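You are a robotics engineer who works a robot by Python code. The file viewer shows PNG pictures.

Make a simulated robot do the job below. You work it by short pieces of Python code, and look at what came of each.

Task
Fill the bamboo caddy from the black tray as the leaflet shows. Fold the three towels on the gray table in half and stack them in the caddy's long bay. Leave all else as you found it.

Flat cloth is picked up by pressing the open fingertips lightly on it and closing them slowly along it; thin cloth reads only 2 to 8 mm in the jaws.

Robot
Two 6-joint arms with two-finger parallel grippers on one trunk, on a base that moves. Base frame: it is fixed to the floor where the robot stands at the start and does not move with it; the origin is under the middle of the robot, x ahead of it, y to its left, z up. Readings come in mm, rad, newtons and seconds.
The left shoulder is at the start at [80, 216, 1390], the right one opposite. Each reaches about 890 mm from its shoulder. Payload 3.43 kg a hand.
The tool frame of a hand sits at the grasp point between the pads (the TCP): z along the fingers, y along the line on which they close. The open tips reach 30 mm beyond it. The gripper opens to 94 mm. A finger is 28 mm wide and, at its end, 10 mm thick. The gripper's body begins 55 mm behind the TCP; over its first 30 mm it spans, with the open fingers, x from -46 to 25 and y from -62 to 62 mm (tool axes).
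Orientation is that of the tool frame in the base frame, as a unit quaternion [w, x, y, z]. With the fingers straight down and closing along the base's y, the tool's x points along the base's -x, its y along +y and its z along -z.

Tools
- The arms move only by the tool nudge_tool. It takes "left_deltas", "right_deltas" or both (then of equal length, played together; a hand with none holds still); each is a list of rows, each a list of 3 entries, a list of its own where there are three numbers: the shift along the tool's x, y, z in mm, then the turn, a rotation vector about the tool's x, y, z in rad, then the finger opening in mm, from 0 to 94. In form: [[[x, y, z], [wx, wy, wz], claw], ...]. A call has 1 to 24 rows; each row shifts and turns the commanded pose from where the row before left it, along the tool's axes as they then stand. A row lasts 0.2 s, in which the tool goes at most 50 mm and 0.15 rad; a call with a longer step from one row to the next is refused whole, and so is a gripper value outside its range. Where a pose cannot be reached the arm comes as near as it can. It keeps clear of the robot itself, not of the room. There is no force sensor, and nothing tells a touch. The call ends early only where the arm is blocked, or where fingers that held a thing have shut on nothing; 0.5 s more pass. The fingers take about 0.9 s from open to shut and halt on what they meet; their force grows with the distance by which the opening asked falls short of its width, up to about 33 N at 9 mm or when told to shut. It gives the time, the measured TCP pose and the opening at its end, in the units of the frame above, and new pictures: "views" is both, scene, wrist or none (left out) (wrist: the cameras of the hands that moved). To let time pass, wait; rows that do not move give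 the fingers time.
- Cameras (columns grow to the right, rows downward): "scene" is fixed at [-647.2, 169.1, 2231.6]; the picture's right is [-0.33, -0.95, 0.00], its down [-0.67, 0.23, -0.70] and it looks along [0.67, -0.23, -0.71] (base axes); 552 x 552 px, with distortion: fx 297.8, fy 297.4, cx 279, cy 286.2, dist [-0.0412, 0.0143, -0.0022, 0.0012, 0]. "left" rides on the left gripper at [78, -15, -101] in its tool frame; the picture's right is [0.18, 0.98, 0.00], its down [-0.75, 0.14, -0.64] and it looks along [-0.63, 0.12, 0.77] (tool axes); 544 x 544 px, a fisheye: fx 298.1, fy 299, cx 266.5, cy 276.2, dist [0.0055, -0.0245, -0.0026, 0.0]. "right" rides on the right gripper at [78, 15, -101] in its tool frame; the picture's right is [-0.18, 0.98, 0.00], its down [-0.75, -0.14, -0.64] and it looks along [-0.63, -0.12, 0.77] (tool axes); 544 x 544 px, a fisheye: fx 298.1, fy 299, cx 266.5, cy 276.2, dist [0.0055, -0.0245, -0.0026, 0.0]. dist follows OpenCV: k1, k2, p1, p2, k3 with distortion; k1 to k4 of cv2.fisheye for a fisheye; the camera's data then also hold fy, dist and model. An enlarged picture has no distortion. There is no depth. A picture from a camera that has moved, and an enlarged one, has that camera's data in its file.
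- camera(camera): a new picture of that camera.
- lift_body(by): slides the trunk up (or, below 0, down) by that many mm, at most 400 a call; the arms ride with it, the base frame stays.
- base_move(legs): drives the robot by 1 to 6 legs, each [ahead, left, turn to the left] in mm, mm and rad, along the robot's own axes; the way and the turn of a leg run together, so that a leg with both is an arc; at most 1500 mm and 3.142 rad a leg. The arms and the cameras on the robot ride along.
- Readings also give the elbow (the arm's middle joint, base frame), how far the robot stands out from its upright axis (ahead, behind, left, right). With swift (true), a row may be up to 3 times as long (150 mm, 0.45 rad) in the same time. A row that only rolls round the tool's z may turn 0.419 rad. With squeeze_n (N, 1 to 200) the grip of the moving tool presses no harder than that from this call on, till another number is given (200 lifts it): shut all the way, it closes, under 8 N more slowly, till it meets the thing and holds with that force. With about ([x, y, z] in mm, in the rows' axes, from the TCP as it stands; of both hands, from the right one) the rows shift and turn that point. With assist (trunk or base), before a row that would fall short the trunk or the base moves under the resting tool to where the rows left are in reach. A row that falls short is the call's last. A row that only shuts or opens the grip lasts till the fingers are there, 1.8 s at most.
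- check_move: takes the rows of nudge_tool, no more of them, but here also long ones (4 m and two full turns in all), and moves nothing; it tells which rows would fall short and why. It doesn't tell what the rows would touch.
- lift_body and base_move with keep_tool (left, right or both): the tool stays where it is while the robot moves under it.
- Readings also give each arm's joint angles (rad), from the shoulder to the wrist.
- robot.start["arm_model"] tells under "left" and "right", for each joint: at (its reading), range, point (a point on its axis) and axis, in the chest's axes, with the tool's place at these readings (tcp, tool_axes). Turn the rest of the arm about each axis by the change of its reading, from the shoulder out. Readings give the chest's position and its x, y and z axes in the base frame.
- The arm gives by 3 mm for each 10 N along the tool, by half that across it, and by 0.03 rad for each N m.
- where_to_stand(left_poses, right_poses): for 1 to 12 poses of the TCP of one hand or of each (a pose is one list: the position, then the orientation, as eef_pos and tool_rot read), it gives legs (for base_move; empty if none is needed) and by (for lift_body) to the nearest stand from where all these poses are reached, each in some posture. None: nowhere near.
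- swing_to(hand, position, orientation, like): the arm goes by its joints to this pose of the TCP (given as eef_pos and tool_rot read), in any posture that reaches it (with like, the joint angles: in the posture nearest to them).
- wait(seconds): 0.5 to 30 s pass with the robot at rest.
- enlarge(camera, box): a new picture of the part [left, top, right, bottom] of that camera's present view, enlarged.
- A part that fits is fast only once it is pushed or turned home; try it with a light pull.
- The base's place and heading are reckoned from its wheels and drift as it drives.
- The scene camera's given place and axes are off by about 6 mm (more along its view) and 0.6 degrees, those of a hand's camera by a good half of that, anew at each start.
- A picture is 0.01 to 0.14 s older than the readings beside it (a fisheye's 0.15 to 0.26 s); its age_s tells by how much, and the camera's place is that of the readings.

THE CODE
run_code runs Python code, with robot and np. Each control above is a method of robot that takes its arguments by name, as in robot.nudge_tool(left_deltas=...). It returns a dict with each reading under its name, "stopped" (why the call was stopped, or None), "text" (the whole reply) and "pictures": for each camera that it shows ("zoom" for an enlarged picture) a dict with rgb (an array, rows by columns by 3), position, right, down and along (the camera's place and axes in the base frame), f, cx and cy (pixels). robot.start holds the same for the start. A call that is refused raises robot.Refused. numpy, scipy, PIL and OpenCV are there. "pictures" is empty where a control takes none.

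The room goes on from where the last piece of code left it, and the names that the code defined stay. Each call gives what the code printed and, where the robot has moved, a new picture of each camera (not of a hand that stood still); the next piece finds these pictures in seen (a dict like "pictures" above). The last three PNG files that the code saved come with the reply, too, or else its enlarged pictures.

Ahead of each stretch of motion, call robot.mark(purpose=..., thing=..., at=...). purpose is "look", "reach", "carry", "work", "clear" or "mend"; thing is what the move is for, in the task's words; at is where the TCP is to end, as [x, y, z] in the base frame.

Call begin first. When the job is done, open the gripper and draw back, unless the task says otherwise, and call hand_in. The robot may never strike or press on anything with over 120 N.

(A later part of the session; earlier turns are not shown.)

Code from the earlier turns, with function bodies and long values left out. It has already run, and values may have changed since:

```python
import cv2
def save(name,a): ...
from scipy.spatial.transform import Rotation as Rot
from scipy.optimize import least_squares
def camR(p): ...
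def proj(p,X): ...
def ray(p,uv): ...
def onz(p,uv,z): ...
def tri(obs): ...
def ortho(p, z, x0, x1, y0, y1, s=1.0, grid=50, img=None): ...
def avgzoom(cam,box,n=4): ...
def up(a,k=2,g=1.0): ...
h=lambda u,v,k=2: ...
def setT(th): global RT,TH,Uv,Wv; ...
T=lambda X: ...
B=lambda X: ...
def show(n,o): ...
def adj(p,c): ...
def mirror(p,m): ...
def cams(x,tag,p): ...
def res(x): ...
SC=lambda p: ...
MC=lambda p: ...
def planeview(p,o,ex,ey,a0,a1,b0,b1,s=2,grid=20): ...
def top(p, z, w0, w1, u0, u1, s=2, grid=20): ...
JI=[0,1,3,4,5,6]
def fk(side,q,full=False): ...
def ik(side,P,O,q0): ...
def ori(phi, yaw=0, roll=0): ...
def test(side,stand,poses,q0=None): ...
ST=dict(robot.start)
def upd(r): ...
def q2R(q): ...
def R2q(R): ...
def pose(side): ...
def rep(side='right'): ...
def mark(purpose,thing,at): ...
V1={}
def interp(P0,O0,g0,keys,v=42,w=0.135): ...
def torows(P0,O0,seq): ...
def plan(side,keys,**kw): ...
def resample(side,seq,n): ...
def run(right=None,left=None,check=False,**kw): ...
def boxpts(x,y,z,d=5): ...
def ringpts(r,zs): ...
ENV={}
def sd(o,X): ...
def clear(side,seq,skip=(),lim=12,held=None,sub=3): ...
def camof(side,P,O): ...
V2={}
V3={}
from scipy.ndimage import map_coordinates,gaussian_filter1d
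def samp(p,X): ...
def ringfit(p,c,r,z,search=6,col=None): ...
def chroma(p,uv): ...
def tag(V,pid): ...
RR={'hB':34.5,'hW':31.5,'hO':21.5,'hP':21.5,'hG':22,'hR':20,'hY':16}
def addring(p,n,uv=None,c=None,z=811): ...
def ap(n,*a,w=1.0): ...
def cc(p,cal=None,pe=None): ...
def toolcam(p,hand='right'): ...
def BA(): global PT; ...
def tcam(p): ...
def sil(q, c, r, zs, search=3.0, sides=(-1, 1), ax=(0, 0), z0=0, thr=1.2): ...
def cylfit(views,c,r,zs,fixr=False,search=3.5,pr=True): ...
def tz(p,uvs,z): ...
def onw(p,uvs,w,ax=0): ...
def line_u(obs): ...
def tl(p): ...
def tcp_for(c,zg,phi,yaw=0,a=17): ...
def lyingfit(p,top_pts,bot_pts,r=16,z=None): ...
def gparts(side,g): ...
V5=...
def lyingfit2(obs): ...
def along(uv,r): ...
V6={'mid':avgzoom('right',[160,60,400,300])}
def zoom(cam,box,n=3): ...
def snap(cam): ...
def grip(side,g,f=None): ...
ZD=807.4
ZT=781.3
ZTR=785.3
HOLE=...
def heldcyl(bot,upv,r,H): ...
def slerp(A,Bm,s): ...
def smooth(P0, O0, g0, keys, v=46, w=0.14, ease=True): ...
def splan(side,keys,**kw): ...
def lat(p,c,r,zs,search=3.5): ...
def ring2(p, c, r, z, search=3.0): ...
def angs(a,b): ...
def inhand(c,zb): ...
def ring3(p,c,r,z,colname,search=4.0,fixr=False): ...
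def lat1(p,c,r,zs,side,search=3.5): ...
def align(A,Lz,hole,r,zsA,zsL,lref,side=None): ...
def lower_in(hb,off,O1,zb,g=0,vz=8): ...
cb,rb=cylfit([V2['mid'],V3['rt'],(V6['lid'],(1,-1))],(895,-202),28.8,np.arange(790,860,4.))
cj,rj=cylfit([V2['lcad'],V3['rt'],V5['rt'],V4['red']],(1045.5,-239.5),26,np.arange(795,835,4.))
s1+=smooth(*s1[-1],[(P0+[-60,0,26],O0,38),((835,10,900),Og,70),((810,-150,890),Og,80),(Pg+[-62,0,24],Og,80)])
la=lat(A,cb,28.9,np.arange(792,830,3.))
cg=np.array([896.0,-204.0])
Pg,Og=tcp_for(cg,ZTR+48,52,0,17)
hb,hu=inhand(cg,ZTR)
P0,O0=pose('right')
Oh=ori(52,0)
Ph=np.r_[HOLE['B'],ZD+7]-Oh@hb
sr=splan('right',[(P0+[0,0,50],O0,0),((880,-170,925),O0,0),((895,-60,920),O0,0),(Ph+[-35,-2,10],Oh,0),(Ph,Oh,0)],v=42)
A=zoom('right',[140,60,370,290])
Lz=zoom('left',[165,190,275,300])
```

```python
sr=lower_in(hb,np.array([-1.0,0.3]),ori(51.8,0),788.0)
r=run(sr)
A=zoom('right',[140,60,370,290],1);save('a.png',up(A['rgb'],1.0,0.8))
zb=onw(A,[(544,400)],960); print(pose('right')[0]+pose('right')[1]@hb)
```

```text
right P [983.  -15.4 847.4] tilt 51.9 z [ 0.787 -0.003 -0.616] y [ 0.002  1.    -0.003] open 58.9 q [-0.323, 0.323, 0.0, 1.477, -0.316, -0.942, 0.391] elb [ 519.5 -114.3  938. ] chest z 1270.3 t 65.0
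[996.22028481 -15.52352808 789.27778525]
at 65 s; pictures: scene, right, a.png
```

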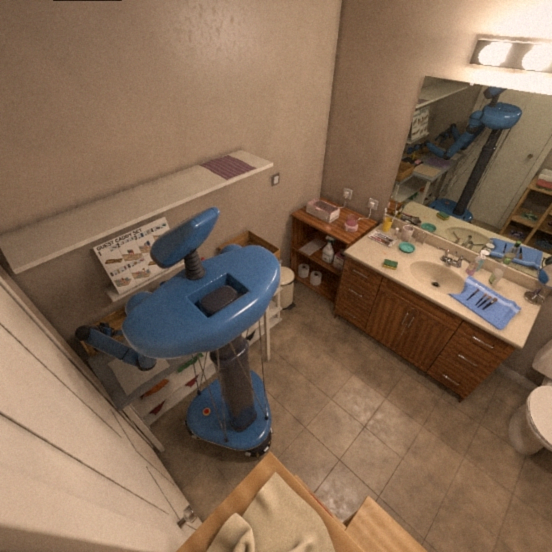

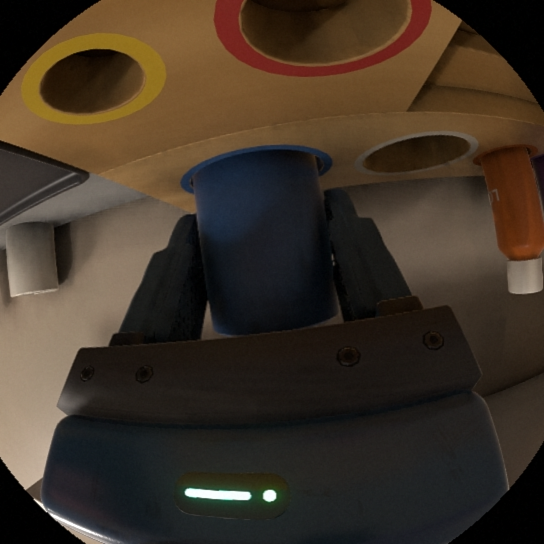

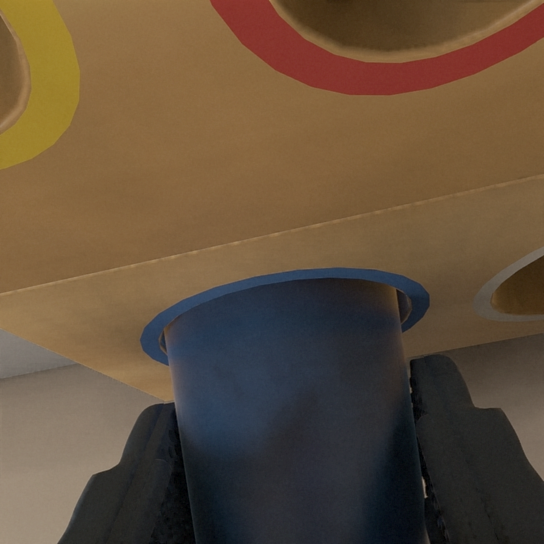

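```python
mark('clear','blue cup',[920,-16,880])
grip('right',70)
ENV['blue']=('cyl',tuple(HOLE['B']),29,787,872)
P0,O0=pose('right')
Pg,Og=tcp_for(cj,ZT+42,52,0,20); print(Pg)
s1=splan('right',[(P0+[-70,0,32],O0,72),((905,-130,900),Og,72),((925,-232,880),Og,72),(Pg+[-60,0,20],Og,72)])
clear('right',s1+interp(*s1[-1],[(Pg,Og,66)]),lim=14); print(len(s1),run(s1,check=True))
mark('reach','white jar',Pg)
r=run(s1)
A=zoom('right',[160,80,380,300])
la=lat(A,cj,26.1,np.arange(792,830,3.)); print(la[0],np.round(la[1:],3)); save('a.png',up(A['rgb'],1.5,0.8))
Ly=zoom('left',[170,200,280,310],1);save('b.png',up(Ly['rgb'],1.0,0.8))
```

```text
opening 69.8 t 66.1
[1030.74691384 -239.83348959  835.61322951]
  clearance: [(6.2, ('fing', 'blue'), 0.0), (7.0, ('fing', 'jar'), 10.0), (7.0, ('fing', 'wall'), 10.0)]
9 every row is in reach
right P [ 972.2 -240.3  856.3] tilt 51.9 z [ 0.787  0.004 -0.617] y [-0.004  1.     0.001] open 72.9 q [0.178, 0.25, 0.0, 1.609, 0.178, -0.967, -0.216] elb [ 500.9 -184.2  928. ] chest z 1270.3 t 68.3
[0.07134543 0.99745167] [7.5400e-01 3.0000e-03 2.5775e+01 2.6000e+01 1.8000e-02]
at 68 s; pictures: scene, right, a.png, b.png
```

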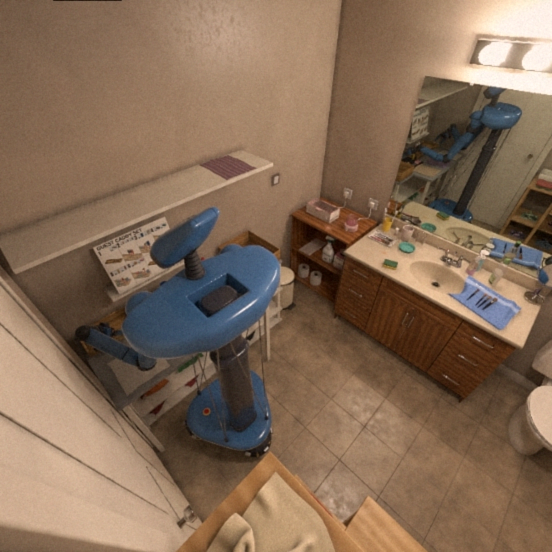

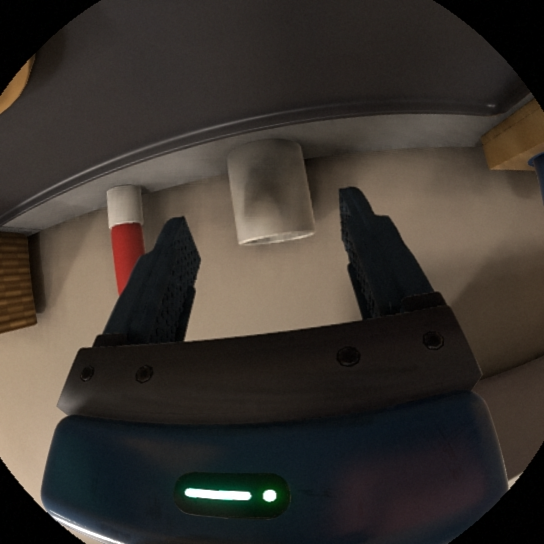

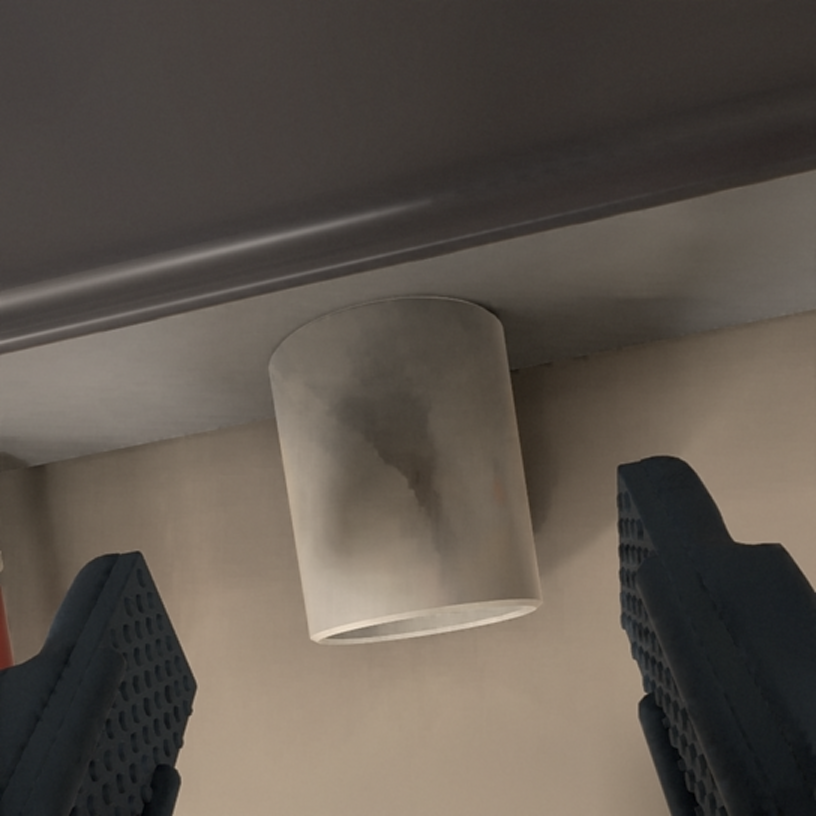

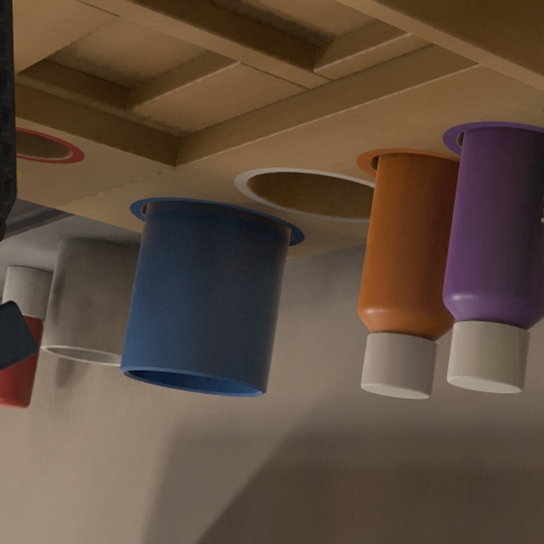

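```python
cg=np.array([1046.5,-239.3]); Pg,Og=tcp_for(cg,ZT+42,52,0,20)
r=run(plan('right',[(Pg+[-18,0,4],Og,66,30),(Pg,Og,66,10)]))
grip('right',0,16)
hb,hu=inhand(cg,ZT)
assert 48<ST['right_opening']<56
ENV.pop('jar')
P0,O0=pose('right')
Oh=ori(52,0); Ph=np.r_[HOLE['W'],ZD+6]-Oh@hb; print(Ph)
sr=plan('right',[(P0+[-7,0,12],O0,0)])
sr+=smooth(*sr[-1],[(P0+[-45,0,38],O0,0),((905,-195,922),O0,0),((890,-70,922),O0,0),((895,50,890),O0,0),(Ph+[-50,0,5],Oh,0),(Ph,Oh,0)],v=42)
clear('right',sr,lim=16,held=(53,heldcyl(hb,hu,26,59))); print(len(sr),run(sr,check=True))
mark('carry','white jar',Ph)
r=run(sr)
A=zoom('right',[140,60,370,290]);Lz=zoom('left',[185,185,295,295])
save('a.png',up(A['rgb'],1.3,0.8));save('b.png',up(Lz['rgb'],1.3,0.7))
off,tilt=align(A,Lz,'W',26.0,np.arange(818,834,1.),np.arange(816,835,1.),'',-1)
```

```text
right P [1030.6 -239.1  835.7] tilt 51.9 z [ 0.787 -0.005 -0.617] y [ 0.006  1.    -0.001] open 64.9 q [0.152, 0.408, 0.0, 1.309, 0.162, -0.824, -0.206] elb [ 553.3 -188.6  953. ] chest z 1270.3 t 69.7
opening 51.5 t 70.7
in hand [33.1  0.2 45.3]
[978.62782154  61.8738003  867.36877198]
  clearance: [(4.5, ('held', 'wall'), 0.0), (5.5, ('held', 'deck'), 13.0), (7.4, ('fing', 'orange.c'), 13.0), (7.7, ('fing', 'orange'), 12.0), (8.4, ('fing', 'blue'), 13.0), (9.3, ('held', 'tray.b'), 0.7), (9.6, ('held', 'deck.f'), 11.3), (11.8, ('held', 'table'), 0.0), (13.3, ('body', 'ledge'), 1.7), (13.6, ('fing', 'wall'), 0.0)]
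14 every row is in reach
right P [976.9  61.2 868.6] tilt 51.9 z [ 0.786  0.01  -0.618] y [-0.007  1.     0.007] open 51.5 q [-0.469, 0.394, 0.0, 1.435, -0.419, -1.016, 0.532] elb [532.6 -82.9 950. ] chest z 1270.3 t 74.0
ring R [ 4.56 -0.06] [32.61 56.    0.09]
R [0.1 1. ] [-6.6800e-01 -7.0000e-03  2.6017e+01  3.2000e+01  1.4000e-02]
L [0.85 0.52] [-2.622e+00  1.000e-03  2.600e+01  1.900e+01  3.500e-02]
offset of part from hole [-2.14 -0.85] lean deg [ 0.34 -0.46]
at 74 s; pictures: scene, right, a.png, b.png
```

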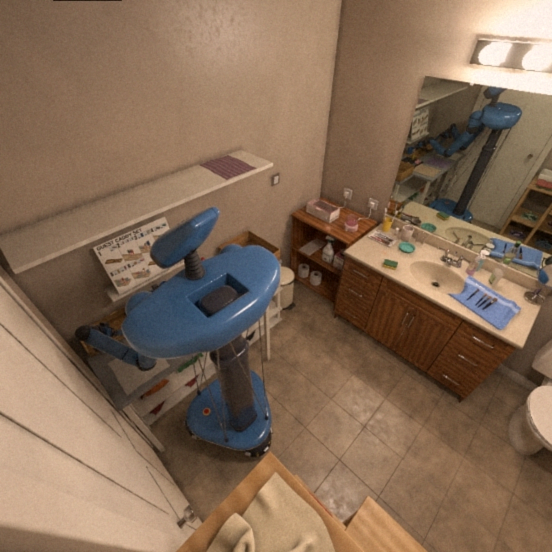

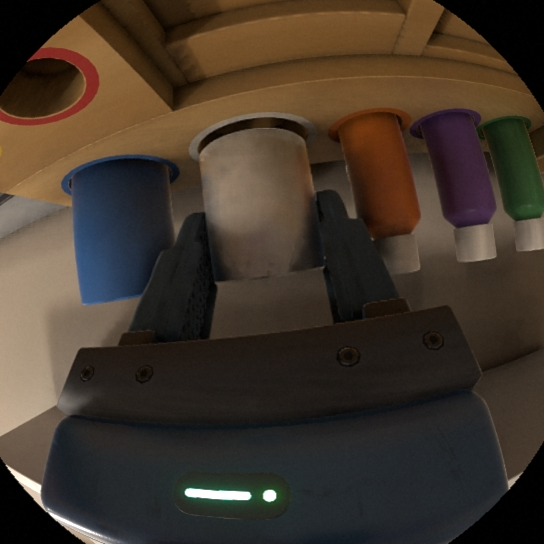

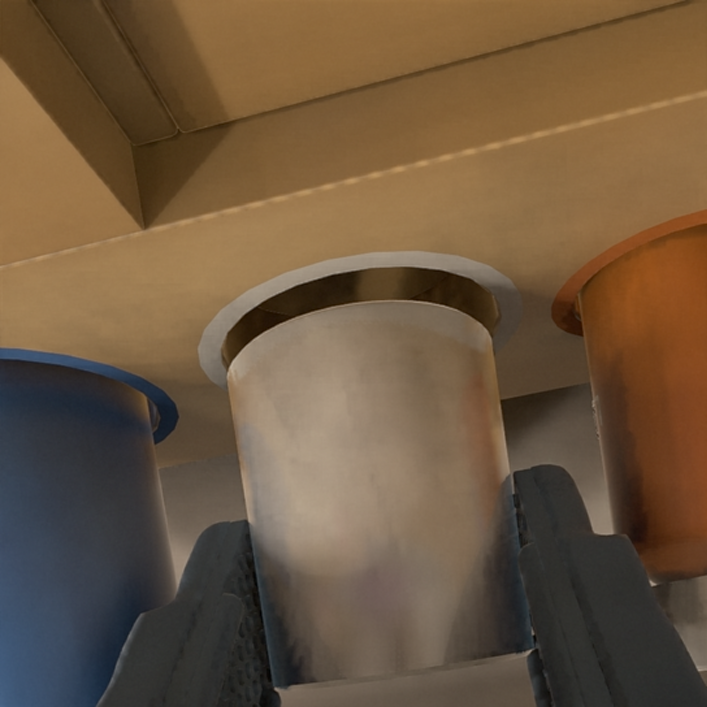

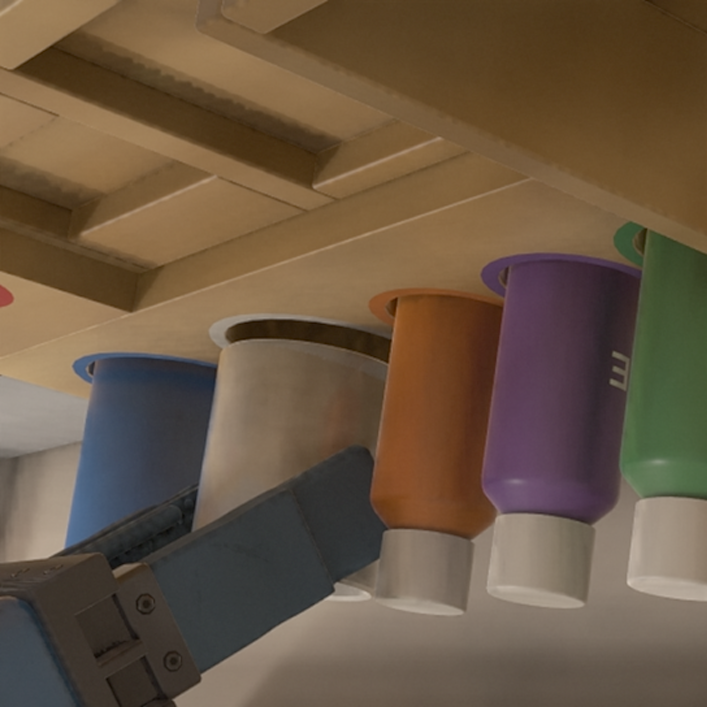

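```python
sr=lower_in(hb,np.array([-1.7,-0.6]),ori(52,0),788.6)
print(sr[-1][0])
r=run(sr)
A=zoom('right',[140,60,370,290],1);save('a.png',up(A['rgb'],1.0,0.8))
save('b.png',np.vstack([top(cc(V1['cad2']),796,845,955,30,250,4.5,10),top(cc(V2['cad2']),796,845,955,30,250,4.5,10)]))
save('c.png',np.vstack([top(cc(V5['lcad']),796,845,955,30,250,4.5,10),top(cc(V2['cad']),796,845,955,30,250,4.5,10)]))
```

```text
[978.47985184  62.33648957 842.56877198]
right P [978.9  62.6 843.2] tilt 51.9 z [ 0.787 -0.006 -0.617] y [ 0.003  1.    -0.006] open 51.5 q [-0.476, 0.398, 0.0, 1.349, -0.463, -0.953, 0.583] elb [533. -82. 951.] chest z 1270.3 t 75.1
at 75 s; pictures: scene, right, a.png, b.png, c.png
```

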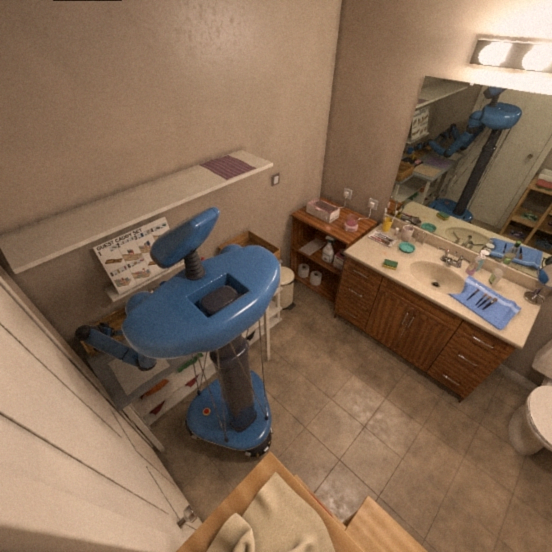

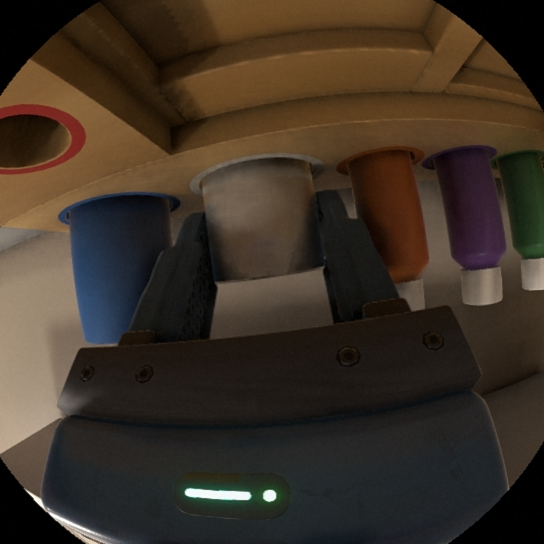

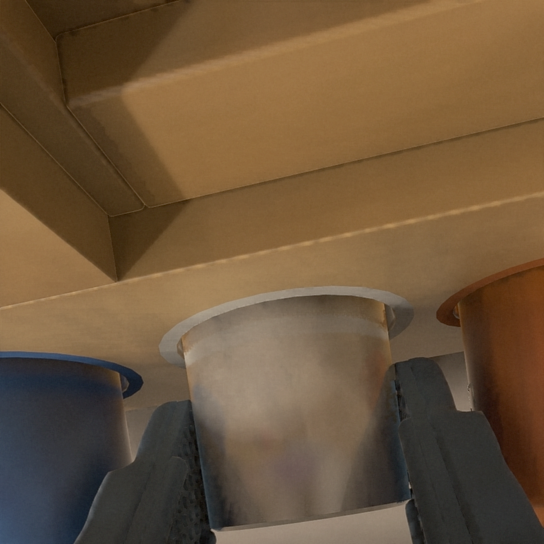

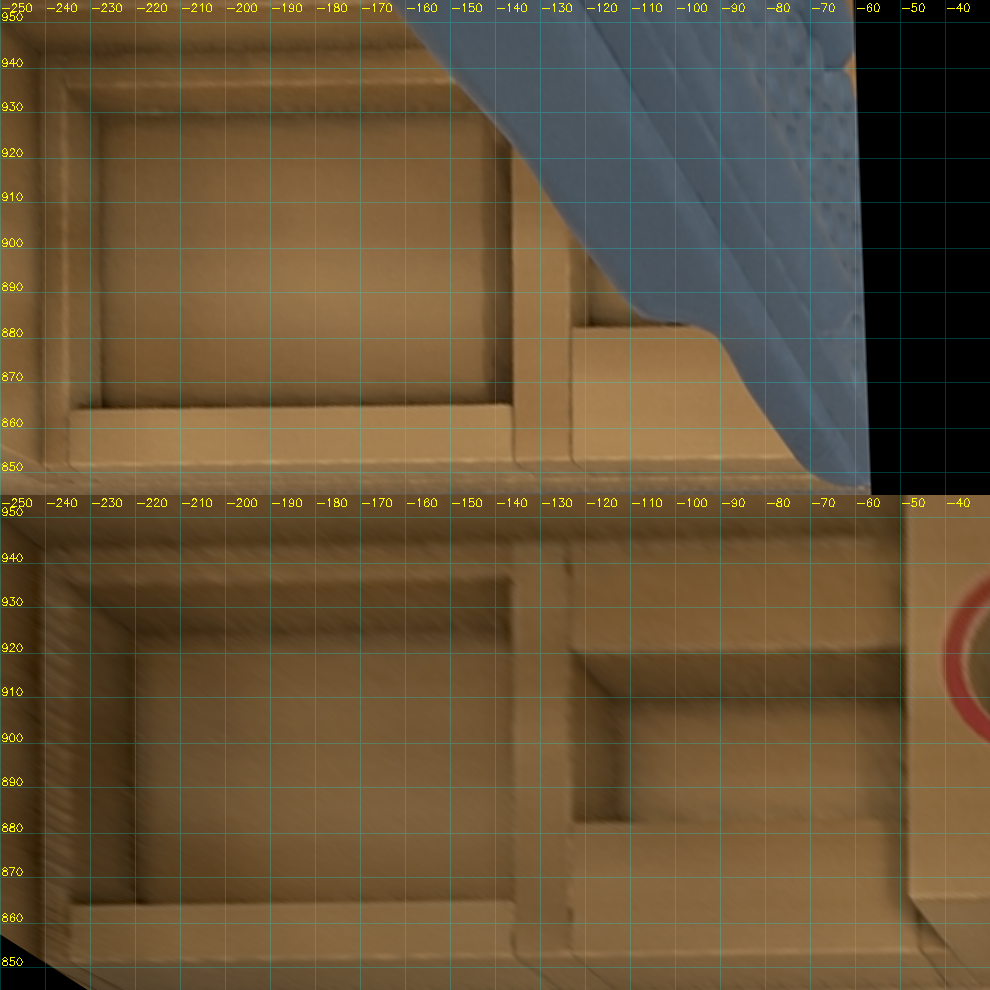

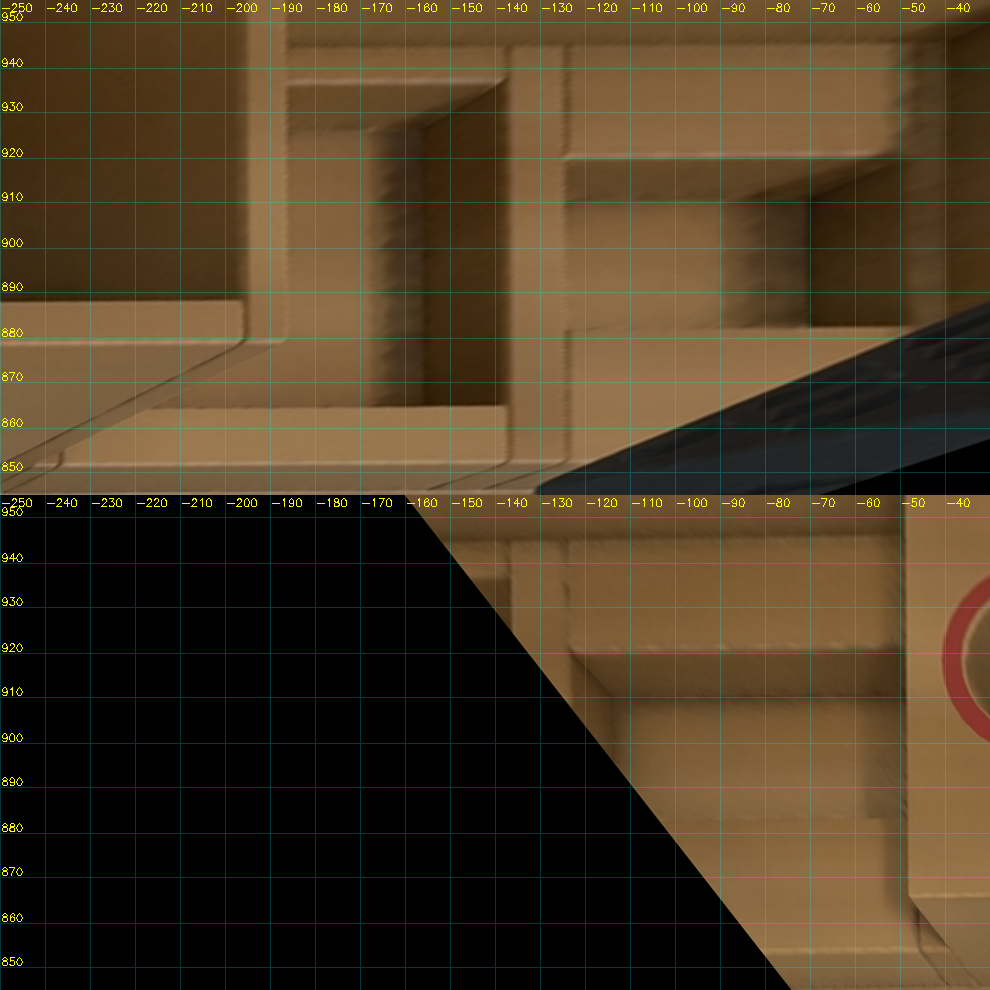

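```python
def mask_of(p,kind):
    a=cv2.GaussianBlur(p['rgb'],(0,0),0.8).astype(float); R_,G_,B_=a[...,0],a[...,1],a[...,2]; S=a.sum(2)+1
    if kind=='dish': return (G_>R_*1.12)&(B_>R_*1.02)&(B_>G_*0.75)
    if kind=='soap': return (R_>G_*1.28)&(B_>G_*0.9)&(R_>75)
    if kind=='gbox': return (np.abs(R_-G_)<0.17*G_)&(np.abs(B_-G_)<0.12*G_)&(S>215)
def rbox(c,dims,yaw,z0,rc,rv=None):
    rv=rc if rv is None else rv; pts=[]
    for sx in(-1,1):
        for sy in(-1,1):
            for t in np.linspace(0,np.pi/2,5):
                for e,zz in[(0,rv),(0.3*rv,0.3*rv),(rv,0)]:
                    x=sx*(dims[0]/2-rc+(rc-e)*np.cos(t)); y=sy*(dims[1]/2-rc+(rc-e)*np.sin(t))
                    pts+= [[x,y,z0+zz],[x,y,z0+dims[2]-zz]]
    pts=np.array(pts); ca,sa=np.cos(yaw),np.sin(yaw); return np.c_[c[0]+ca*pts[:,0]-sa*pts[:,1],c[1]+sa*pts[:,0]+ca*pts[:,1],pts[:,2]]
def edgefit(views,x0,z0,rc,rv,its=(8,4,2.5)):
    x=np.array(x0,float); qs=[tcam(v) for v in views]
    def hull(q,x): 
        uv=proj(q,rbox(x[:2],x[2:5],x[5],z0,rc,rv)); return cv2.convexHull(uv.astype(np.float32))[:,0]
    for s_ in its:
        E=[]
        for q in qs:
            H=hull(q,x); im=cv2.GaussianBlur(q['rgb'],(0,0),0.8).astype(float); cen=H.mean(0); pts=[]
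            sc=np.linalg.norm(proj(q,[x[0],x[1],z0+10])-proj(q,[x[0],x[1],z0+11]))+np.linalg.norm(proj(q,[x[0],x[1],z0+10])-proj(q,[x[0],x[1]+1,z0+10])); sc/=2
            for a,b in zip(H,np.roll(H,-1,0)):
                L=np.linalg.norm(b-a)
                if L<12: continue
                n=np.array([(b-a)[1],-(b-a)[0]])/L
                if n@(a-cen)<0:n=-n
                for t in np.arange(4,L-3,6):
                    m=a+(b-a)*t/L; ts=np.arange(-s_*sc*0.6,s_*sc*0.6,0.3); P=m+ts[:,None]*n
                    if P.min()<2 or P.max()>541: continue
                    v=np.stack([map_coordinates(np.log(im[...,k]+15),[P[:,1],P[:,0]],order=1) for k in range(3)],1)
                    g=np.linalg.norm(gaussian_filter1d(v,2,axis=0,order=1),axis=1); i=g.argmax()
                    if 1<i<len(ts)-2 and g[i]>0.012: pts.append(P[i])
            E.append((np.array(pts),sc))
        def f(x):
            o=[]
            for q,(pts,sc) in zip(qs,E):
                H=hull(q,x); o+=[cv2.pointPolygonTest(H,(float(a),float(b)),True)/sc for a,b in pts]
            return np.array(o)
        s=least_squares(f,x,loss='cauchy',f_scale=0.5,diff_step=None,jac=lambda x:np.stack([(f(x+d)-f(x-d))/(2*np.abs(d).sum()) for d in np.diag([.1,.1,.1,.1,.1,.002])],1)); x=s.x
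    print(np.round(x[:5],1),'yaw',round(np.degrees(x[5]),2),'res',round(np.median(np.abs(s.fun)),2),len(s.fun))
    ims=[]
    for q in qs:
        im=np.ascontiguousarray(q['rgb'].copy()); cv2.polylines(im,[(hull(q,x)*16).astype(np.int32)],True,(255,255,0),1,cv2.LINE_AA,4); ims.append(im)
    return x,ims
xd,i1=edgefit([V1['tray2'],V2['tray'],V3['low']],[820,-412,67,94,16,0.01],ZTR,6,1.0)
xg,i2=edgefit([V1['tray2'],V2['tray'],V3['low'],V6['lid']],[798,-297,34,72,22,0.01],ZTR,4,4)
xs,i3=edgefit([V1['tray'],V2['tray'],V2['soap']],[806,-168,50,74,24,0.01],ZTR,6,5)
save('a.png',np.hstack(i1));save('b.png',np.vstack([np.hstack(i2[:2]),np.hstack(i2[2:])]));save('c.png',np.hstack(i3))
```

```text
[ 817.9 -409.5   68.5   95.8   19.7] yaw 1.38 res 0.21 254
[ 798.3 -294.5   32.4   72.7   27.6] yaw 1.51 res 0.19 282
[ 805.7 -170.    48.5   76.7   23.2] yaw 1.67 res 0.16 173
at 75 s; pictures: a.png, b.png, c.png
```

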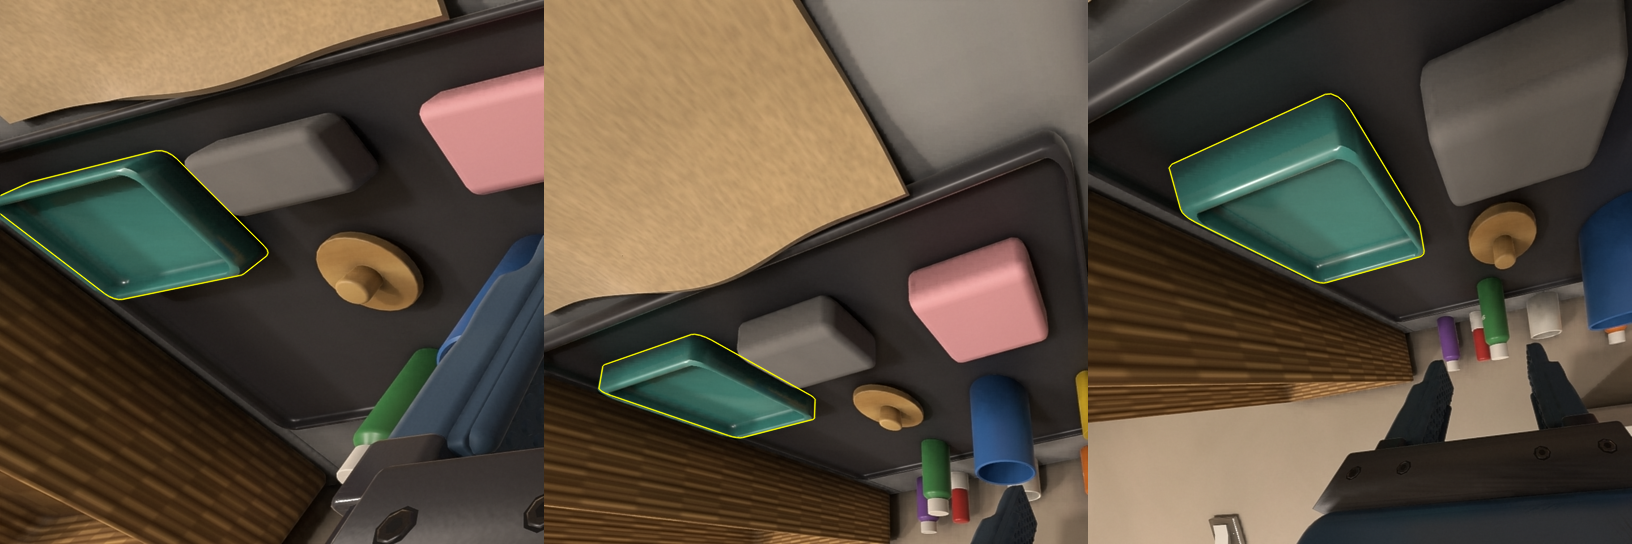

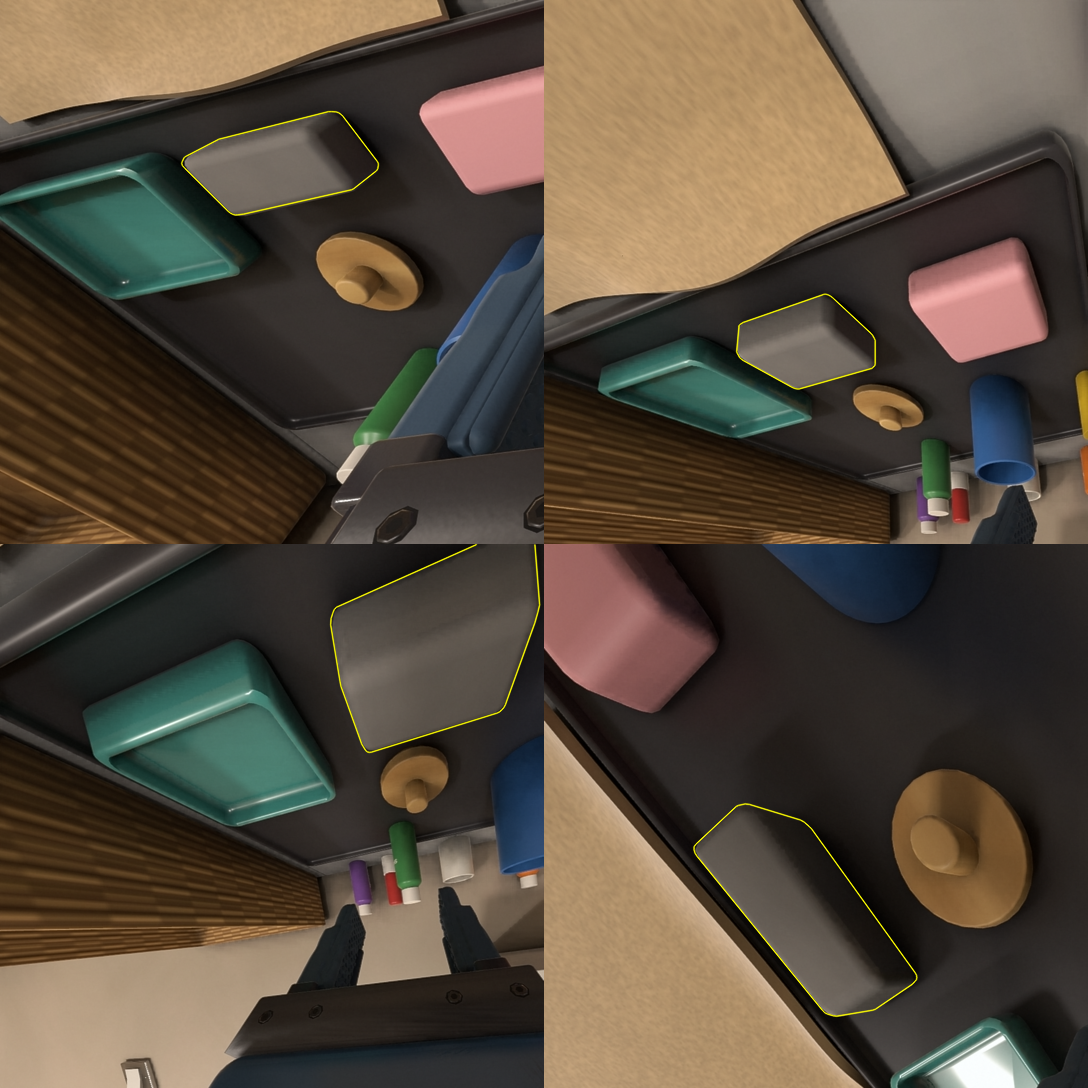

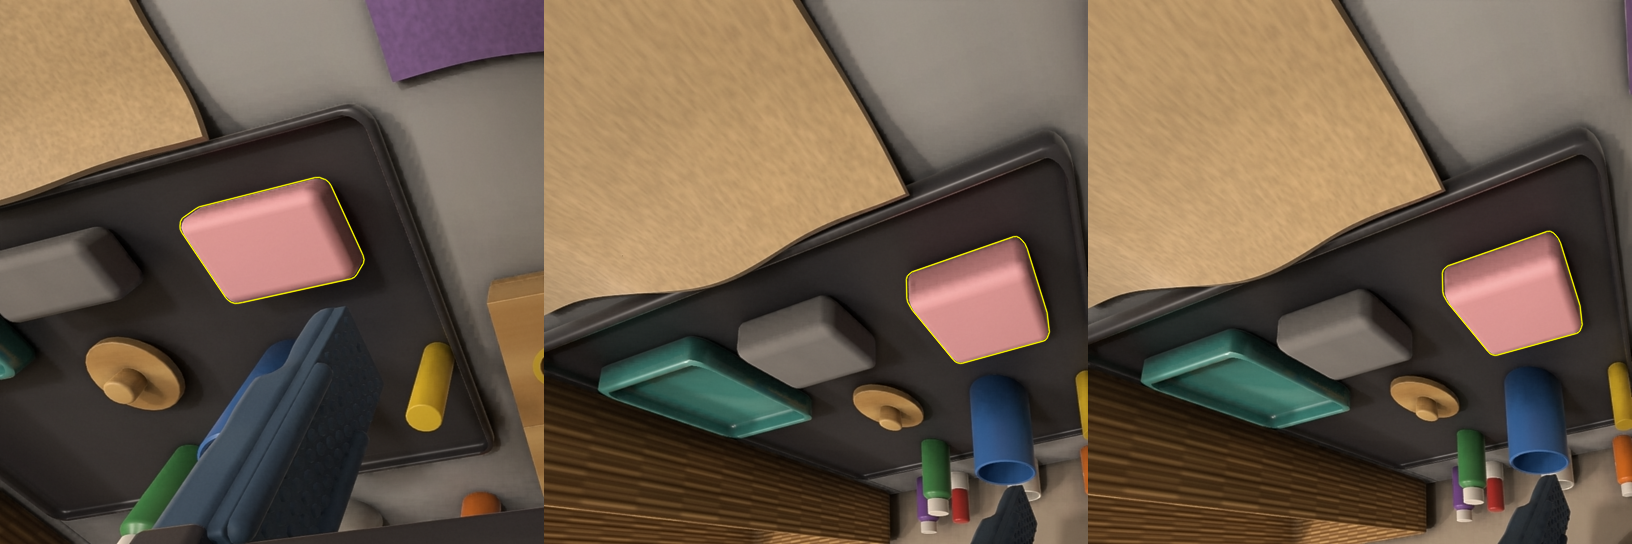

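```python
mark('clear','white jar',[915,62,875])
grip('right',57)
ENV['jar']=('cyl',tuple(HOLE['W']),26,787,847)
ENV['gbox']=('box',(782,-331,ZTR),(815,-258,812.5));ENV['dish']=('box',(783,-457,ZTR),(853,-362,805));ENV['soap']=('box',(781,-208,ZTR),(831,-132,808.5))
ENV['lid']=('cyl',(868.5,-302.7),27,ZTR,797);ENV['knob']=('cyl',(868.5,-302.7),8,ZTR,814)
P0,O0=pose('right')
Og=ori(0,91.5); Pg=np.array([798.3,-294.5,ZTR+11+30])
s1=plan('right',[(P0+[-18,0,6],O0,57,12)])
s1+=smooth(*s1[-1],[(P0+[-72,0,32],O0,57),((850,-90,895),slerp(O0,Og,0.45),52),((810,-260,872),slerp(O0,Og,0.92),50),(Pg+[0,0,32],Og,50)])
def ikpath(side,seq,every=2):
    qq=ST[side+'_joint angles']; c=T(ST['chest position']); Rh=RT@np.array(ST['chest axes']).T; out=[]
    for P,O,g in seq[::every]+[seq[-1]]:
        qq,e=ik(side,Rh.T@(P-c),Rh.T@O,qq); out.append(np.r_[qq[JI],e,Rh@fk(side,qq,True)[2][3]+c])
    out=np.array(out); print('q min',np.round(out[:,:6].min(0),2),'max',np.round(out[:,:6].max(0),2),'err',round(out[:,6].max(),1),'elbow min z',round(out[:,9].min()))
clear('right',s1+interp(*s1[-1],[(Pg,Og,46)]),lim=12); ikpath('right',s1); print(len(s1),run(s1,check=True))
Oh=Rot.from_euler('y',-3,degrees=True).as_matrix()@ori(0,90.4)
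for c,n in[((901.4,84),'gray'),((900.5,185.5),'dish')]:
    Ph=np.r_[c,787.5]-Oh@np.array([0,0,41.]); clear('right',[(Ph+[0,0,25],Oh,33 if n=='gray' else 67),(Ph,Oh,42 if n=='gray' else 76)],lim=15); ikpath('right',[(Ph,Oh,0)])
```

```text
opening 56.5 t 75.9
  clearance: [(2.3, ('fing', 'jar'), 0.0), (5.1, ('fing', 'tray.f'), 18.0), (5.5, ('fing', 'orange'), 0.0), (5.9, ('fing', 'gbox'), 18.0), (8.5, ('fing', 'blue'), 0.0), (8.6, ('fing', 'deck'), 0.0), (8.9, ('fing', 'tan'), 18.0), (9.9, ('fing', 'orange.c'), 0.0), (10.0, ('fing', 'lid'), 18.0), (10.8, ('fing', 'tray'), 18.0)]
q min [-0.51  0.14  1.39 -0.46 -2.01 -1.9 ] max [ 0.3   0.37  2.01  0.21 -0.97  0.58] err 17.3 elbow min z 917
18 right hand would fall short: row 15, 16, 17 (row 15: joint 5 at its end (1 is at the shoulder); short by 26.0 mm and 0.122 rad; the last pose is in reach with the trunk moved by 50.0 mm; with assist the robot looks for a place from which the rows are in reach)
  clearance: [(0.4, ('fing', 'deck.r'), 1.0), (11.8, ('wrist', 'ledge'), 0.0), (12.1, ('fing', 'deck'), 1.0)]
q min [-0.45  0.65  1.13 -0.02 -1.73 -1.13] max [-0.45  0.65  1.13 -0.02 -1.73 -1.13] err 0.0 elbow min z 1004
  clearance: [(-4.0, ('fing', 'deck'), 1.0), (-0.4, ('fing', 'deck.r'), 1.0), (12.7, ('wrist', 'ledge'), 0.0), (14.5, ('fing', 'table'), 1.0)]
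q min [-0.6   0.86  0.74 -0.03 -1.55 -0.98] max [-0.6   0.86  0.74 -0.03 -1.55 -0.98] err 0.0 elbow min z 1062
at 76 s; pictures: scene, right
```

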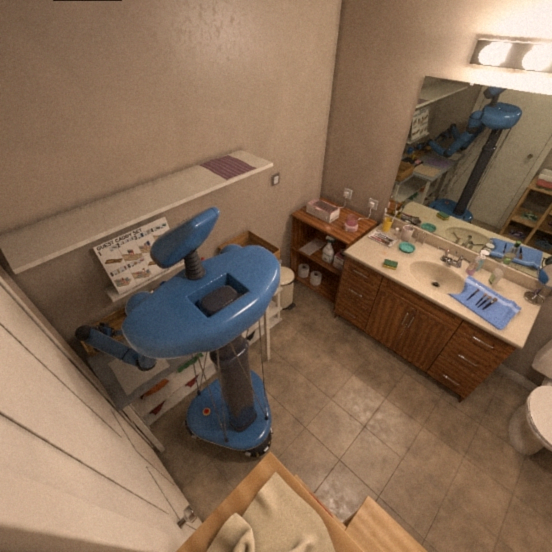

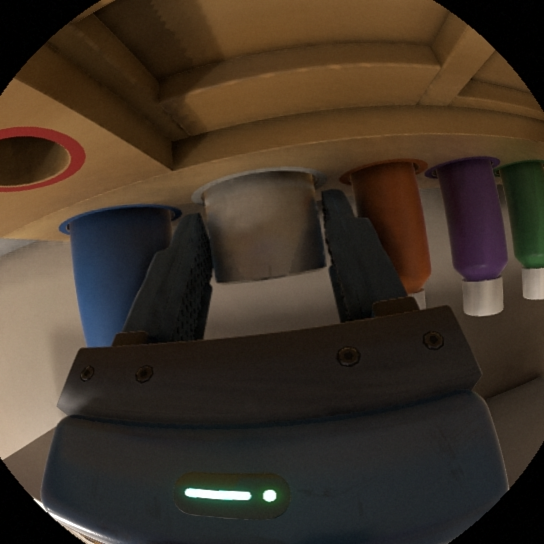

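```python
P0,O0=pose('right')
s0=plan('right',[(P0+[-18,0,6],O0,57,12)])
s0+=smooth(*s0[-1],[(P0+[-72,0,32],O0,57),((850,-90,895),slerp(O0,Og,0.45),52)])
mark('reach','gray block',Pg)
run(s0)
r=upd(robot.lift_body(by=42,keep_tool='left')); rep('right');rep('left')
s1=splan('right',[((812,-255,880),slerp(O0,Og,0.9),50),(Pg+[0,0,32],Og,50)])
clear('right',s1,lim=12); ikpath('right',s1); print(len(s1),run(s1,check=True))
```

```text
right P [849.7 -90.1 896. ] tilt 31.0 z [ 0.477  0.195 -0.857] y [-0.643  0.743 -0.188] open 53.5 q [-0.087, 0.162, 0.0, 2.025, 0.155, -1.665, -0.623] elb [ 472.5 -153.7  919. ] chest z 1270.3 t 78.5
right P [850.  -89.2 937. ] tilt 31.0 z [ 0.477  0.193 -0.857] y [-0.641  0.744 -0.19 ] open 53.5 q [-0.089, 0.161, 0.0, 2.021, 0.152, -1.662, -0.62] elb [ 471.6 -153.2  961. ] chest z 1312.4 t 79.8
left P [813.6 385.8 919.5] tilt 41.9 z [ 0.356 -0.565 -0.745] y [0.848 0.53  0.003] open 94.0 q [0.572, 0.251, 0.0, 1.759, 0.784, -1.897, -1.276] elb [485.1 337.5 971. ] chest z 1312.4 t 79.8
  clearance: []
q min [-0.05  0.17  1.69  0.   -1.98 -1.9 ] max [ 0.3   0.28  2.01  0.21 -1.7  -0.71] err 0.0 elbow min z 961
9 every row is in reach
at 80 s; pictures: scene, right
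```

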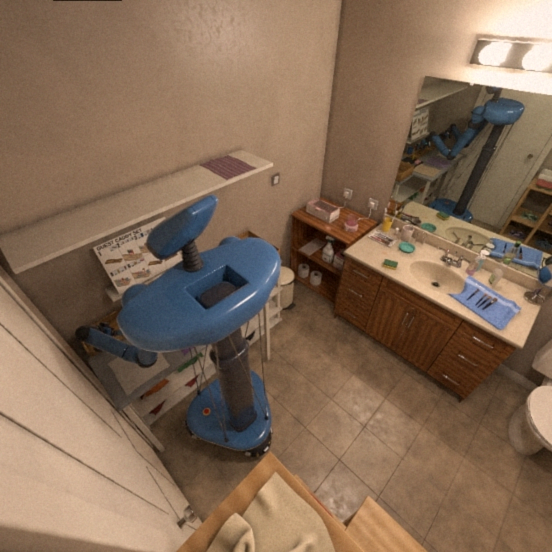

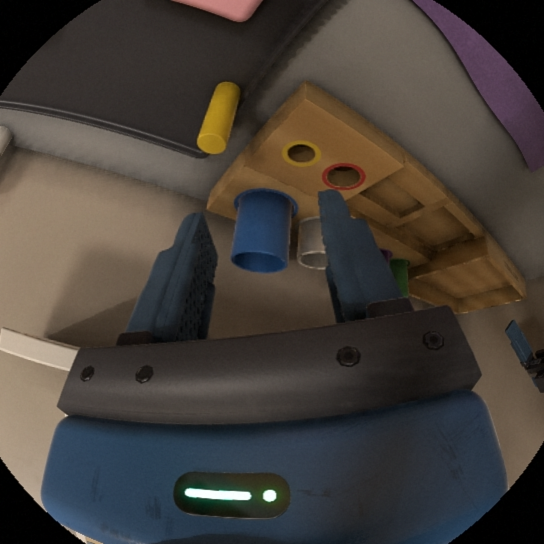

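```python
V7={'cad':zoom('right',[190,70,400,280])}
print('rings',ring3(V7['cad'],HOLE['Y'],16.2,ZD,'hY'),ring3(V7['cad'],HOLE['R'],20.1,ZD,'hR'),HOLE['Y'],HOLE['R'])
print(lat(V7['cad'],(896.4,-112.4),10,np.arange(792,840,3.)))
r=run(s1)
A=zoom('right',[150,60,390,300]); A2=zoom('right',[120,0,420,220]); A3=zoom('right',[0,120,230,350])
xg2,i2=edgefit([A,V6['lid'],V2['tray']],xg,ZTR,4,4,its=(4,2.5))
save('a.png',np.hstack([i2[0],A2['rgb'],A3['rgb']]))
save('b.png',top(cc(A),811,750,850,-350,-240,7,10))
```

```text
rings (array([903.55631797, -36.84728158]), np.float64(16.08459917012839), 90, np.float64(0.06211920000174587)) (array([902.97376572,  10.82906132]), np.float64(19.894340031262526), 84, np.float64(0.07815300541030368)) [903.79249713 -36.38927043] [903.03496726  11.47349204]
(array([-0.20422515,  0.97892394]), np.float64(-0.2987645063853614), np.float64(0.00431841296842462), np.float64(9.97699801219378), 32, np.float64(0.015721649481235934))
right P [ 798.1 -295.9  859.8] tilt 0.3 z [-0.     0.004 -1.   ] y [-1.    -0.028  0.   ] open 50.5 q [0.307, 0.278, 0.0, 1.696, 0.003, -1.976, -1.909] elb [ 506.5 -202.5  974. ] chest z 1312.4 t 82.0
[ 797.8 -294.3   33.2   72.5   27.1] yaw 1.58 res 0.28 217
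at 82 s; pictures: scene, right, a.png, b.png
```

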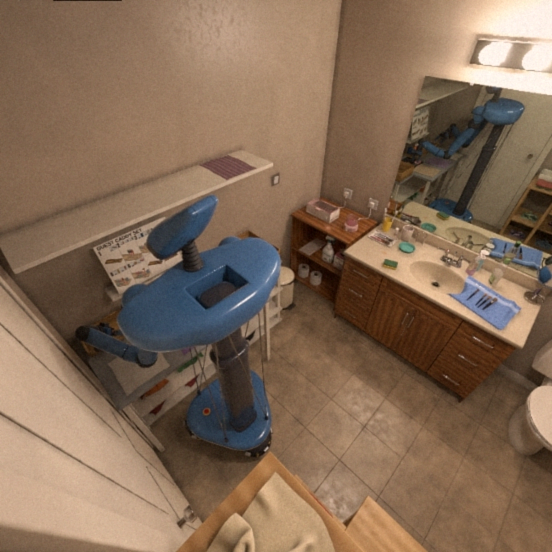

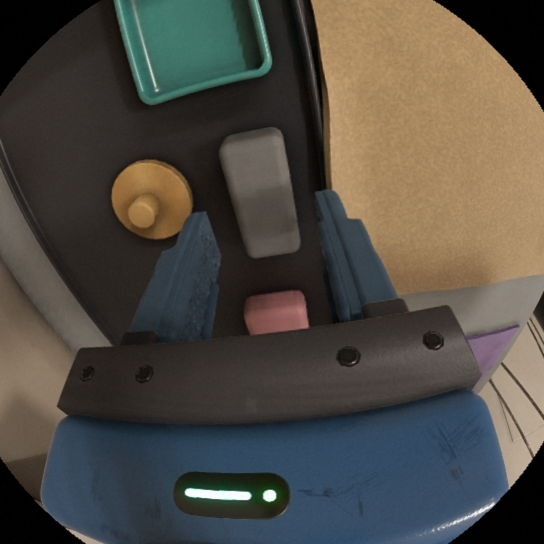

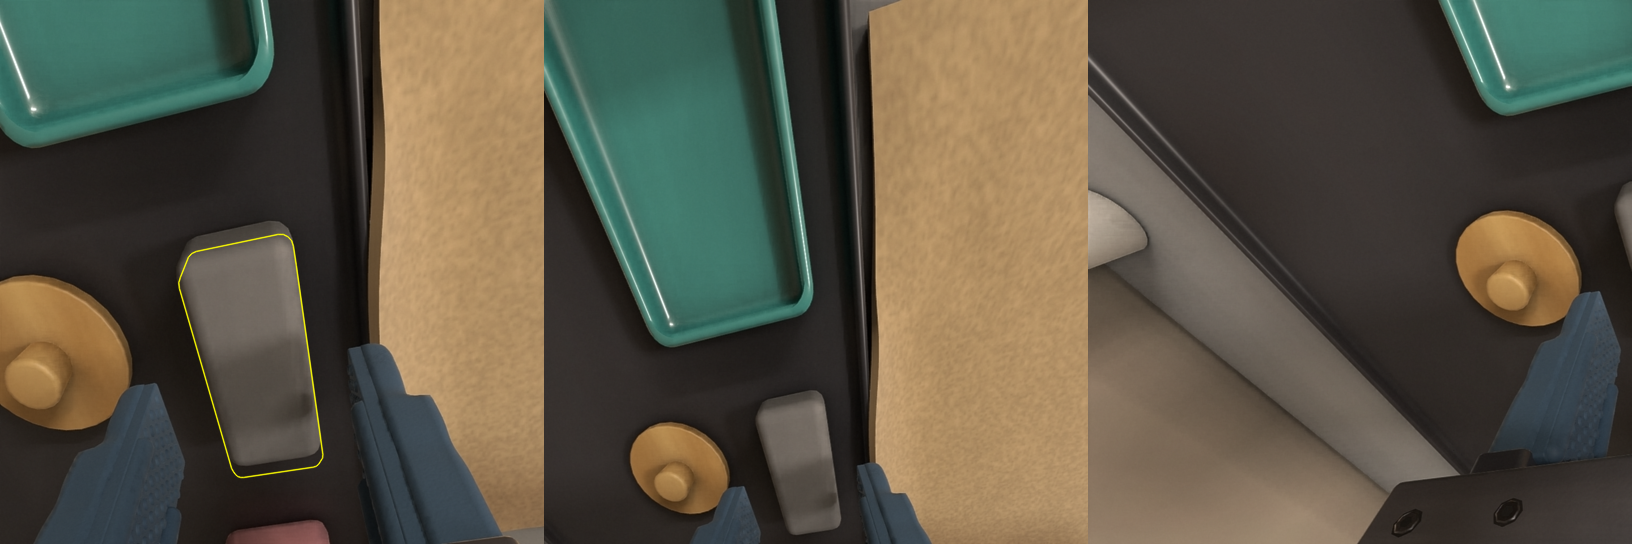

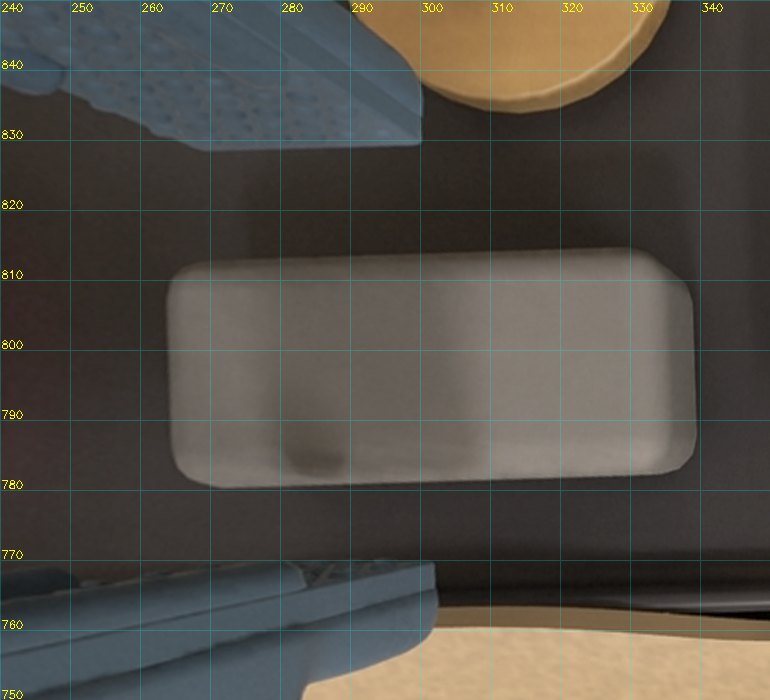

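```python
upd(robot.wait(seconds=0.5)); rep('right')
A=zoom('right',[150,60,390,300]); A2=zoom('right',[120,0,420,220]); A3=zoom('right',[90,130,220,260])
save('b.png',np.hstack([top(cc(A),811,750,850,-350,-240,6,10),top(cc(A3),813,820,920,-350,-260,6,10)]))
save('c.png',top(cc(A2),804,750,880,-480,-340,6,10))
```

```text
right P [ 797.8 -294.9  859.5] tilt 0.5 z [-0.007 -0.004 -1.   ] y [-1.    -0.028  0.007] open 50.5 q [0.302, 0.279, 0.0, 1.695, -0.007, -1.979, -1.908] elb [ 506.9 -201.6  974. ] chest z 1312.4 t 82.5
at 83 s; pictures: scene, b.png, c.png
```

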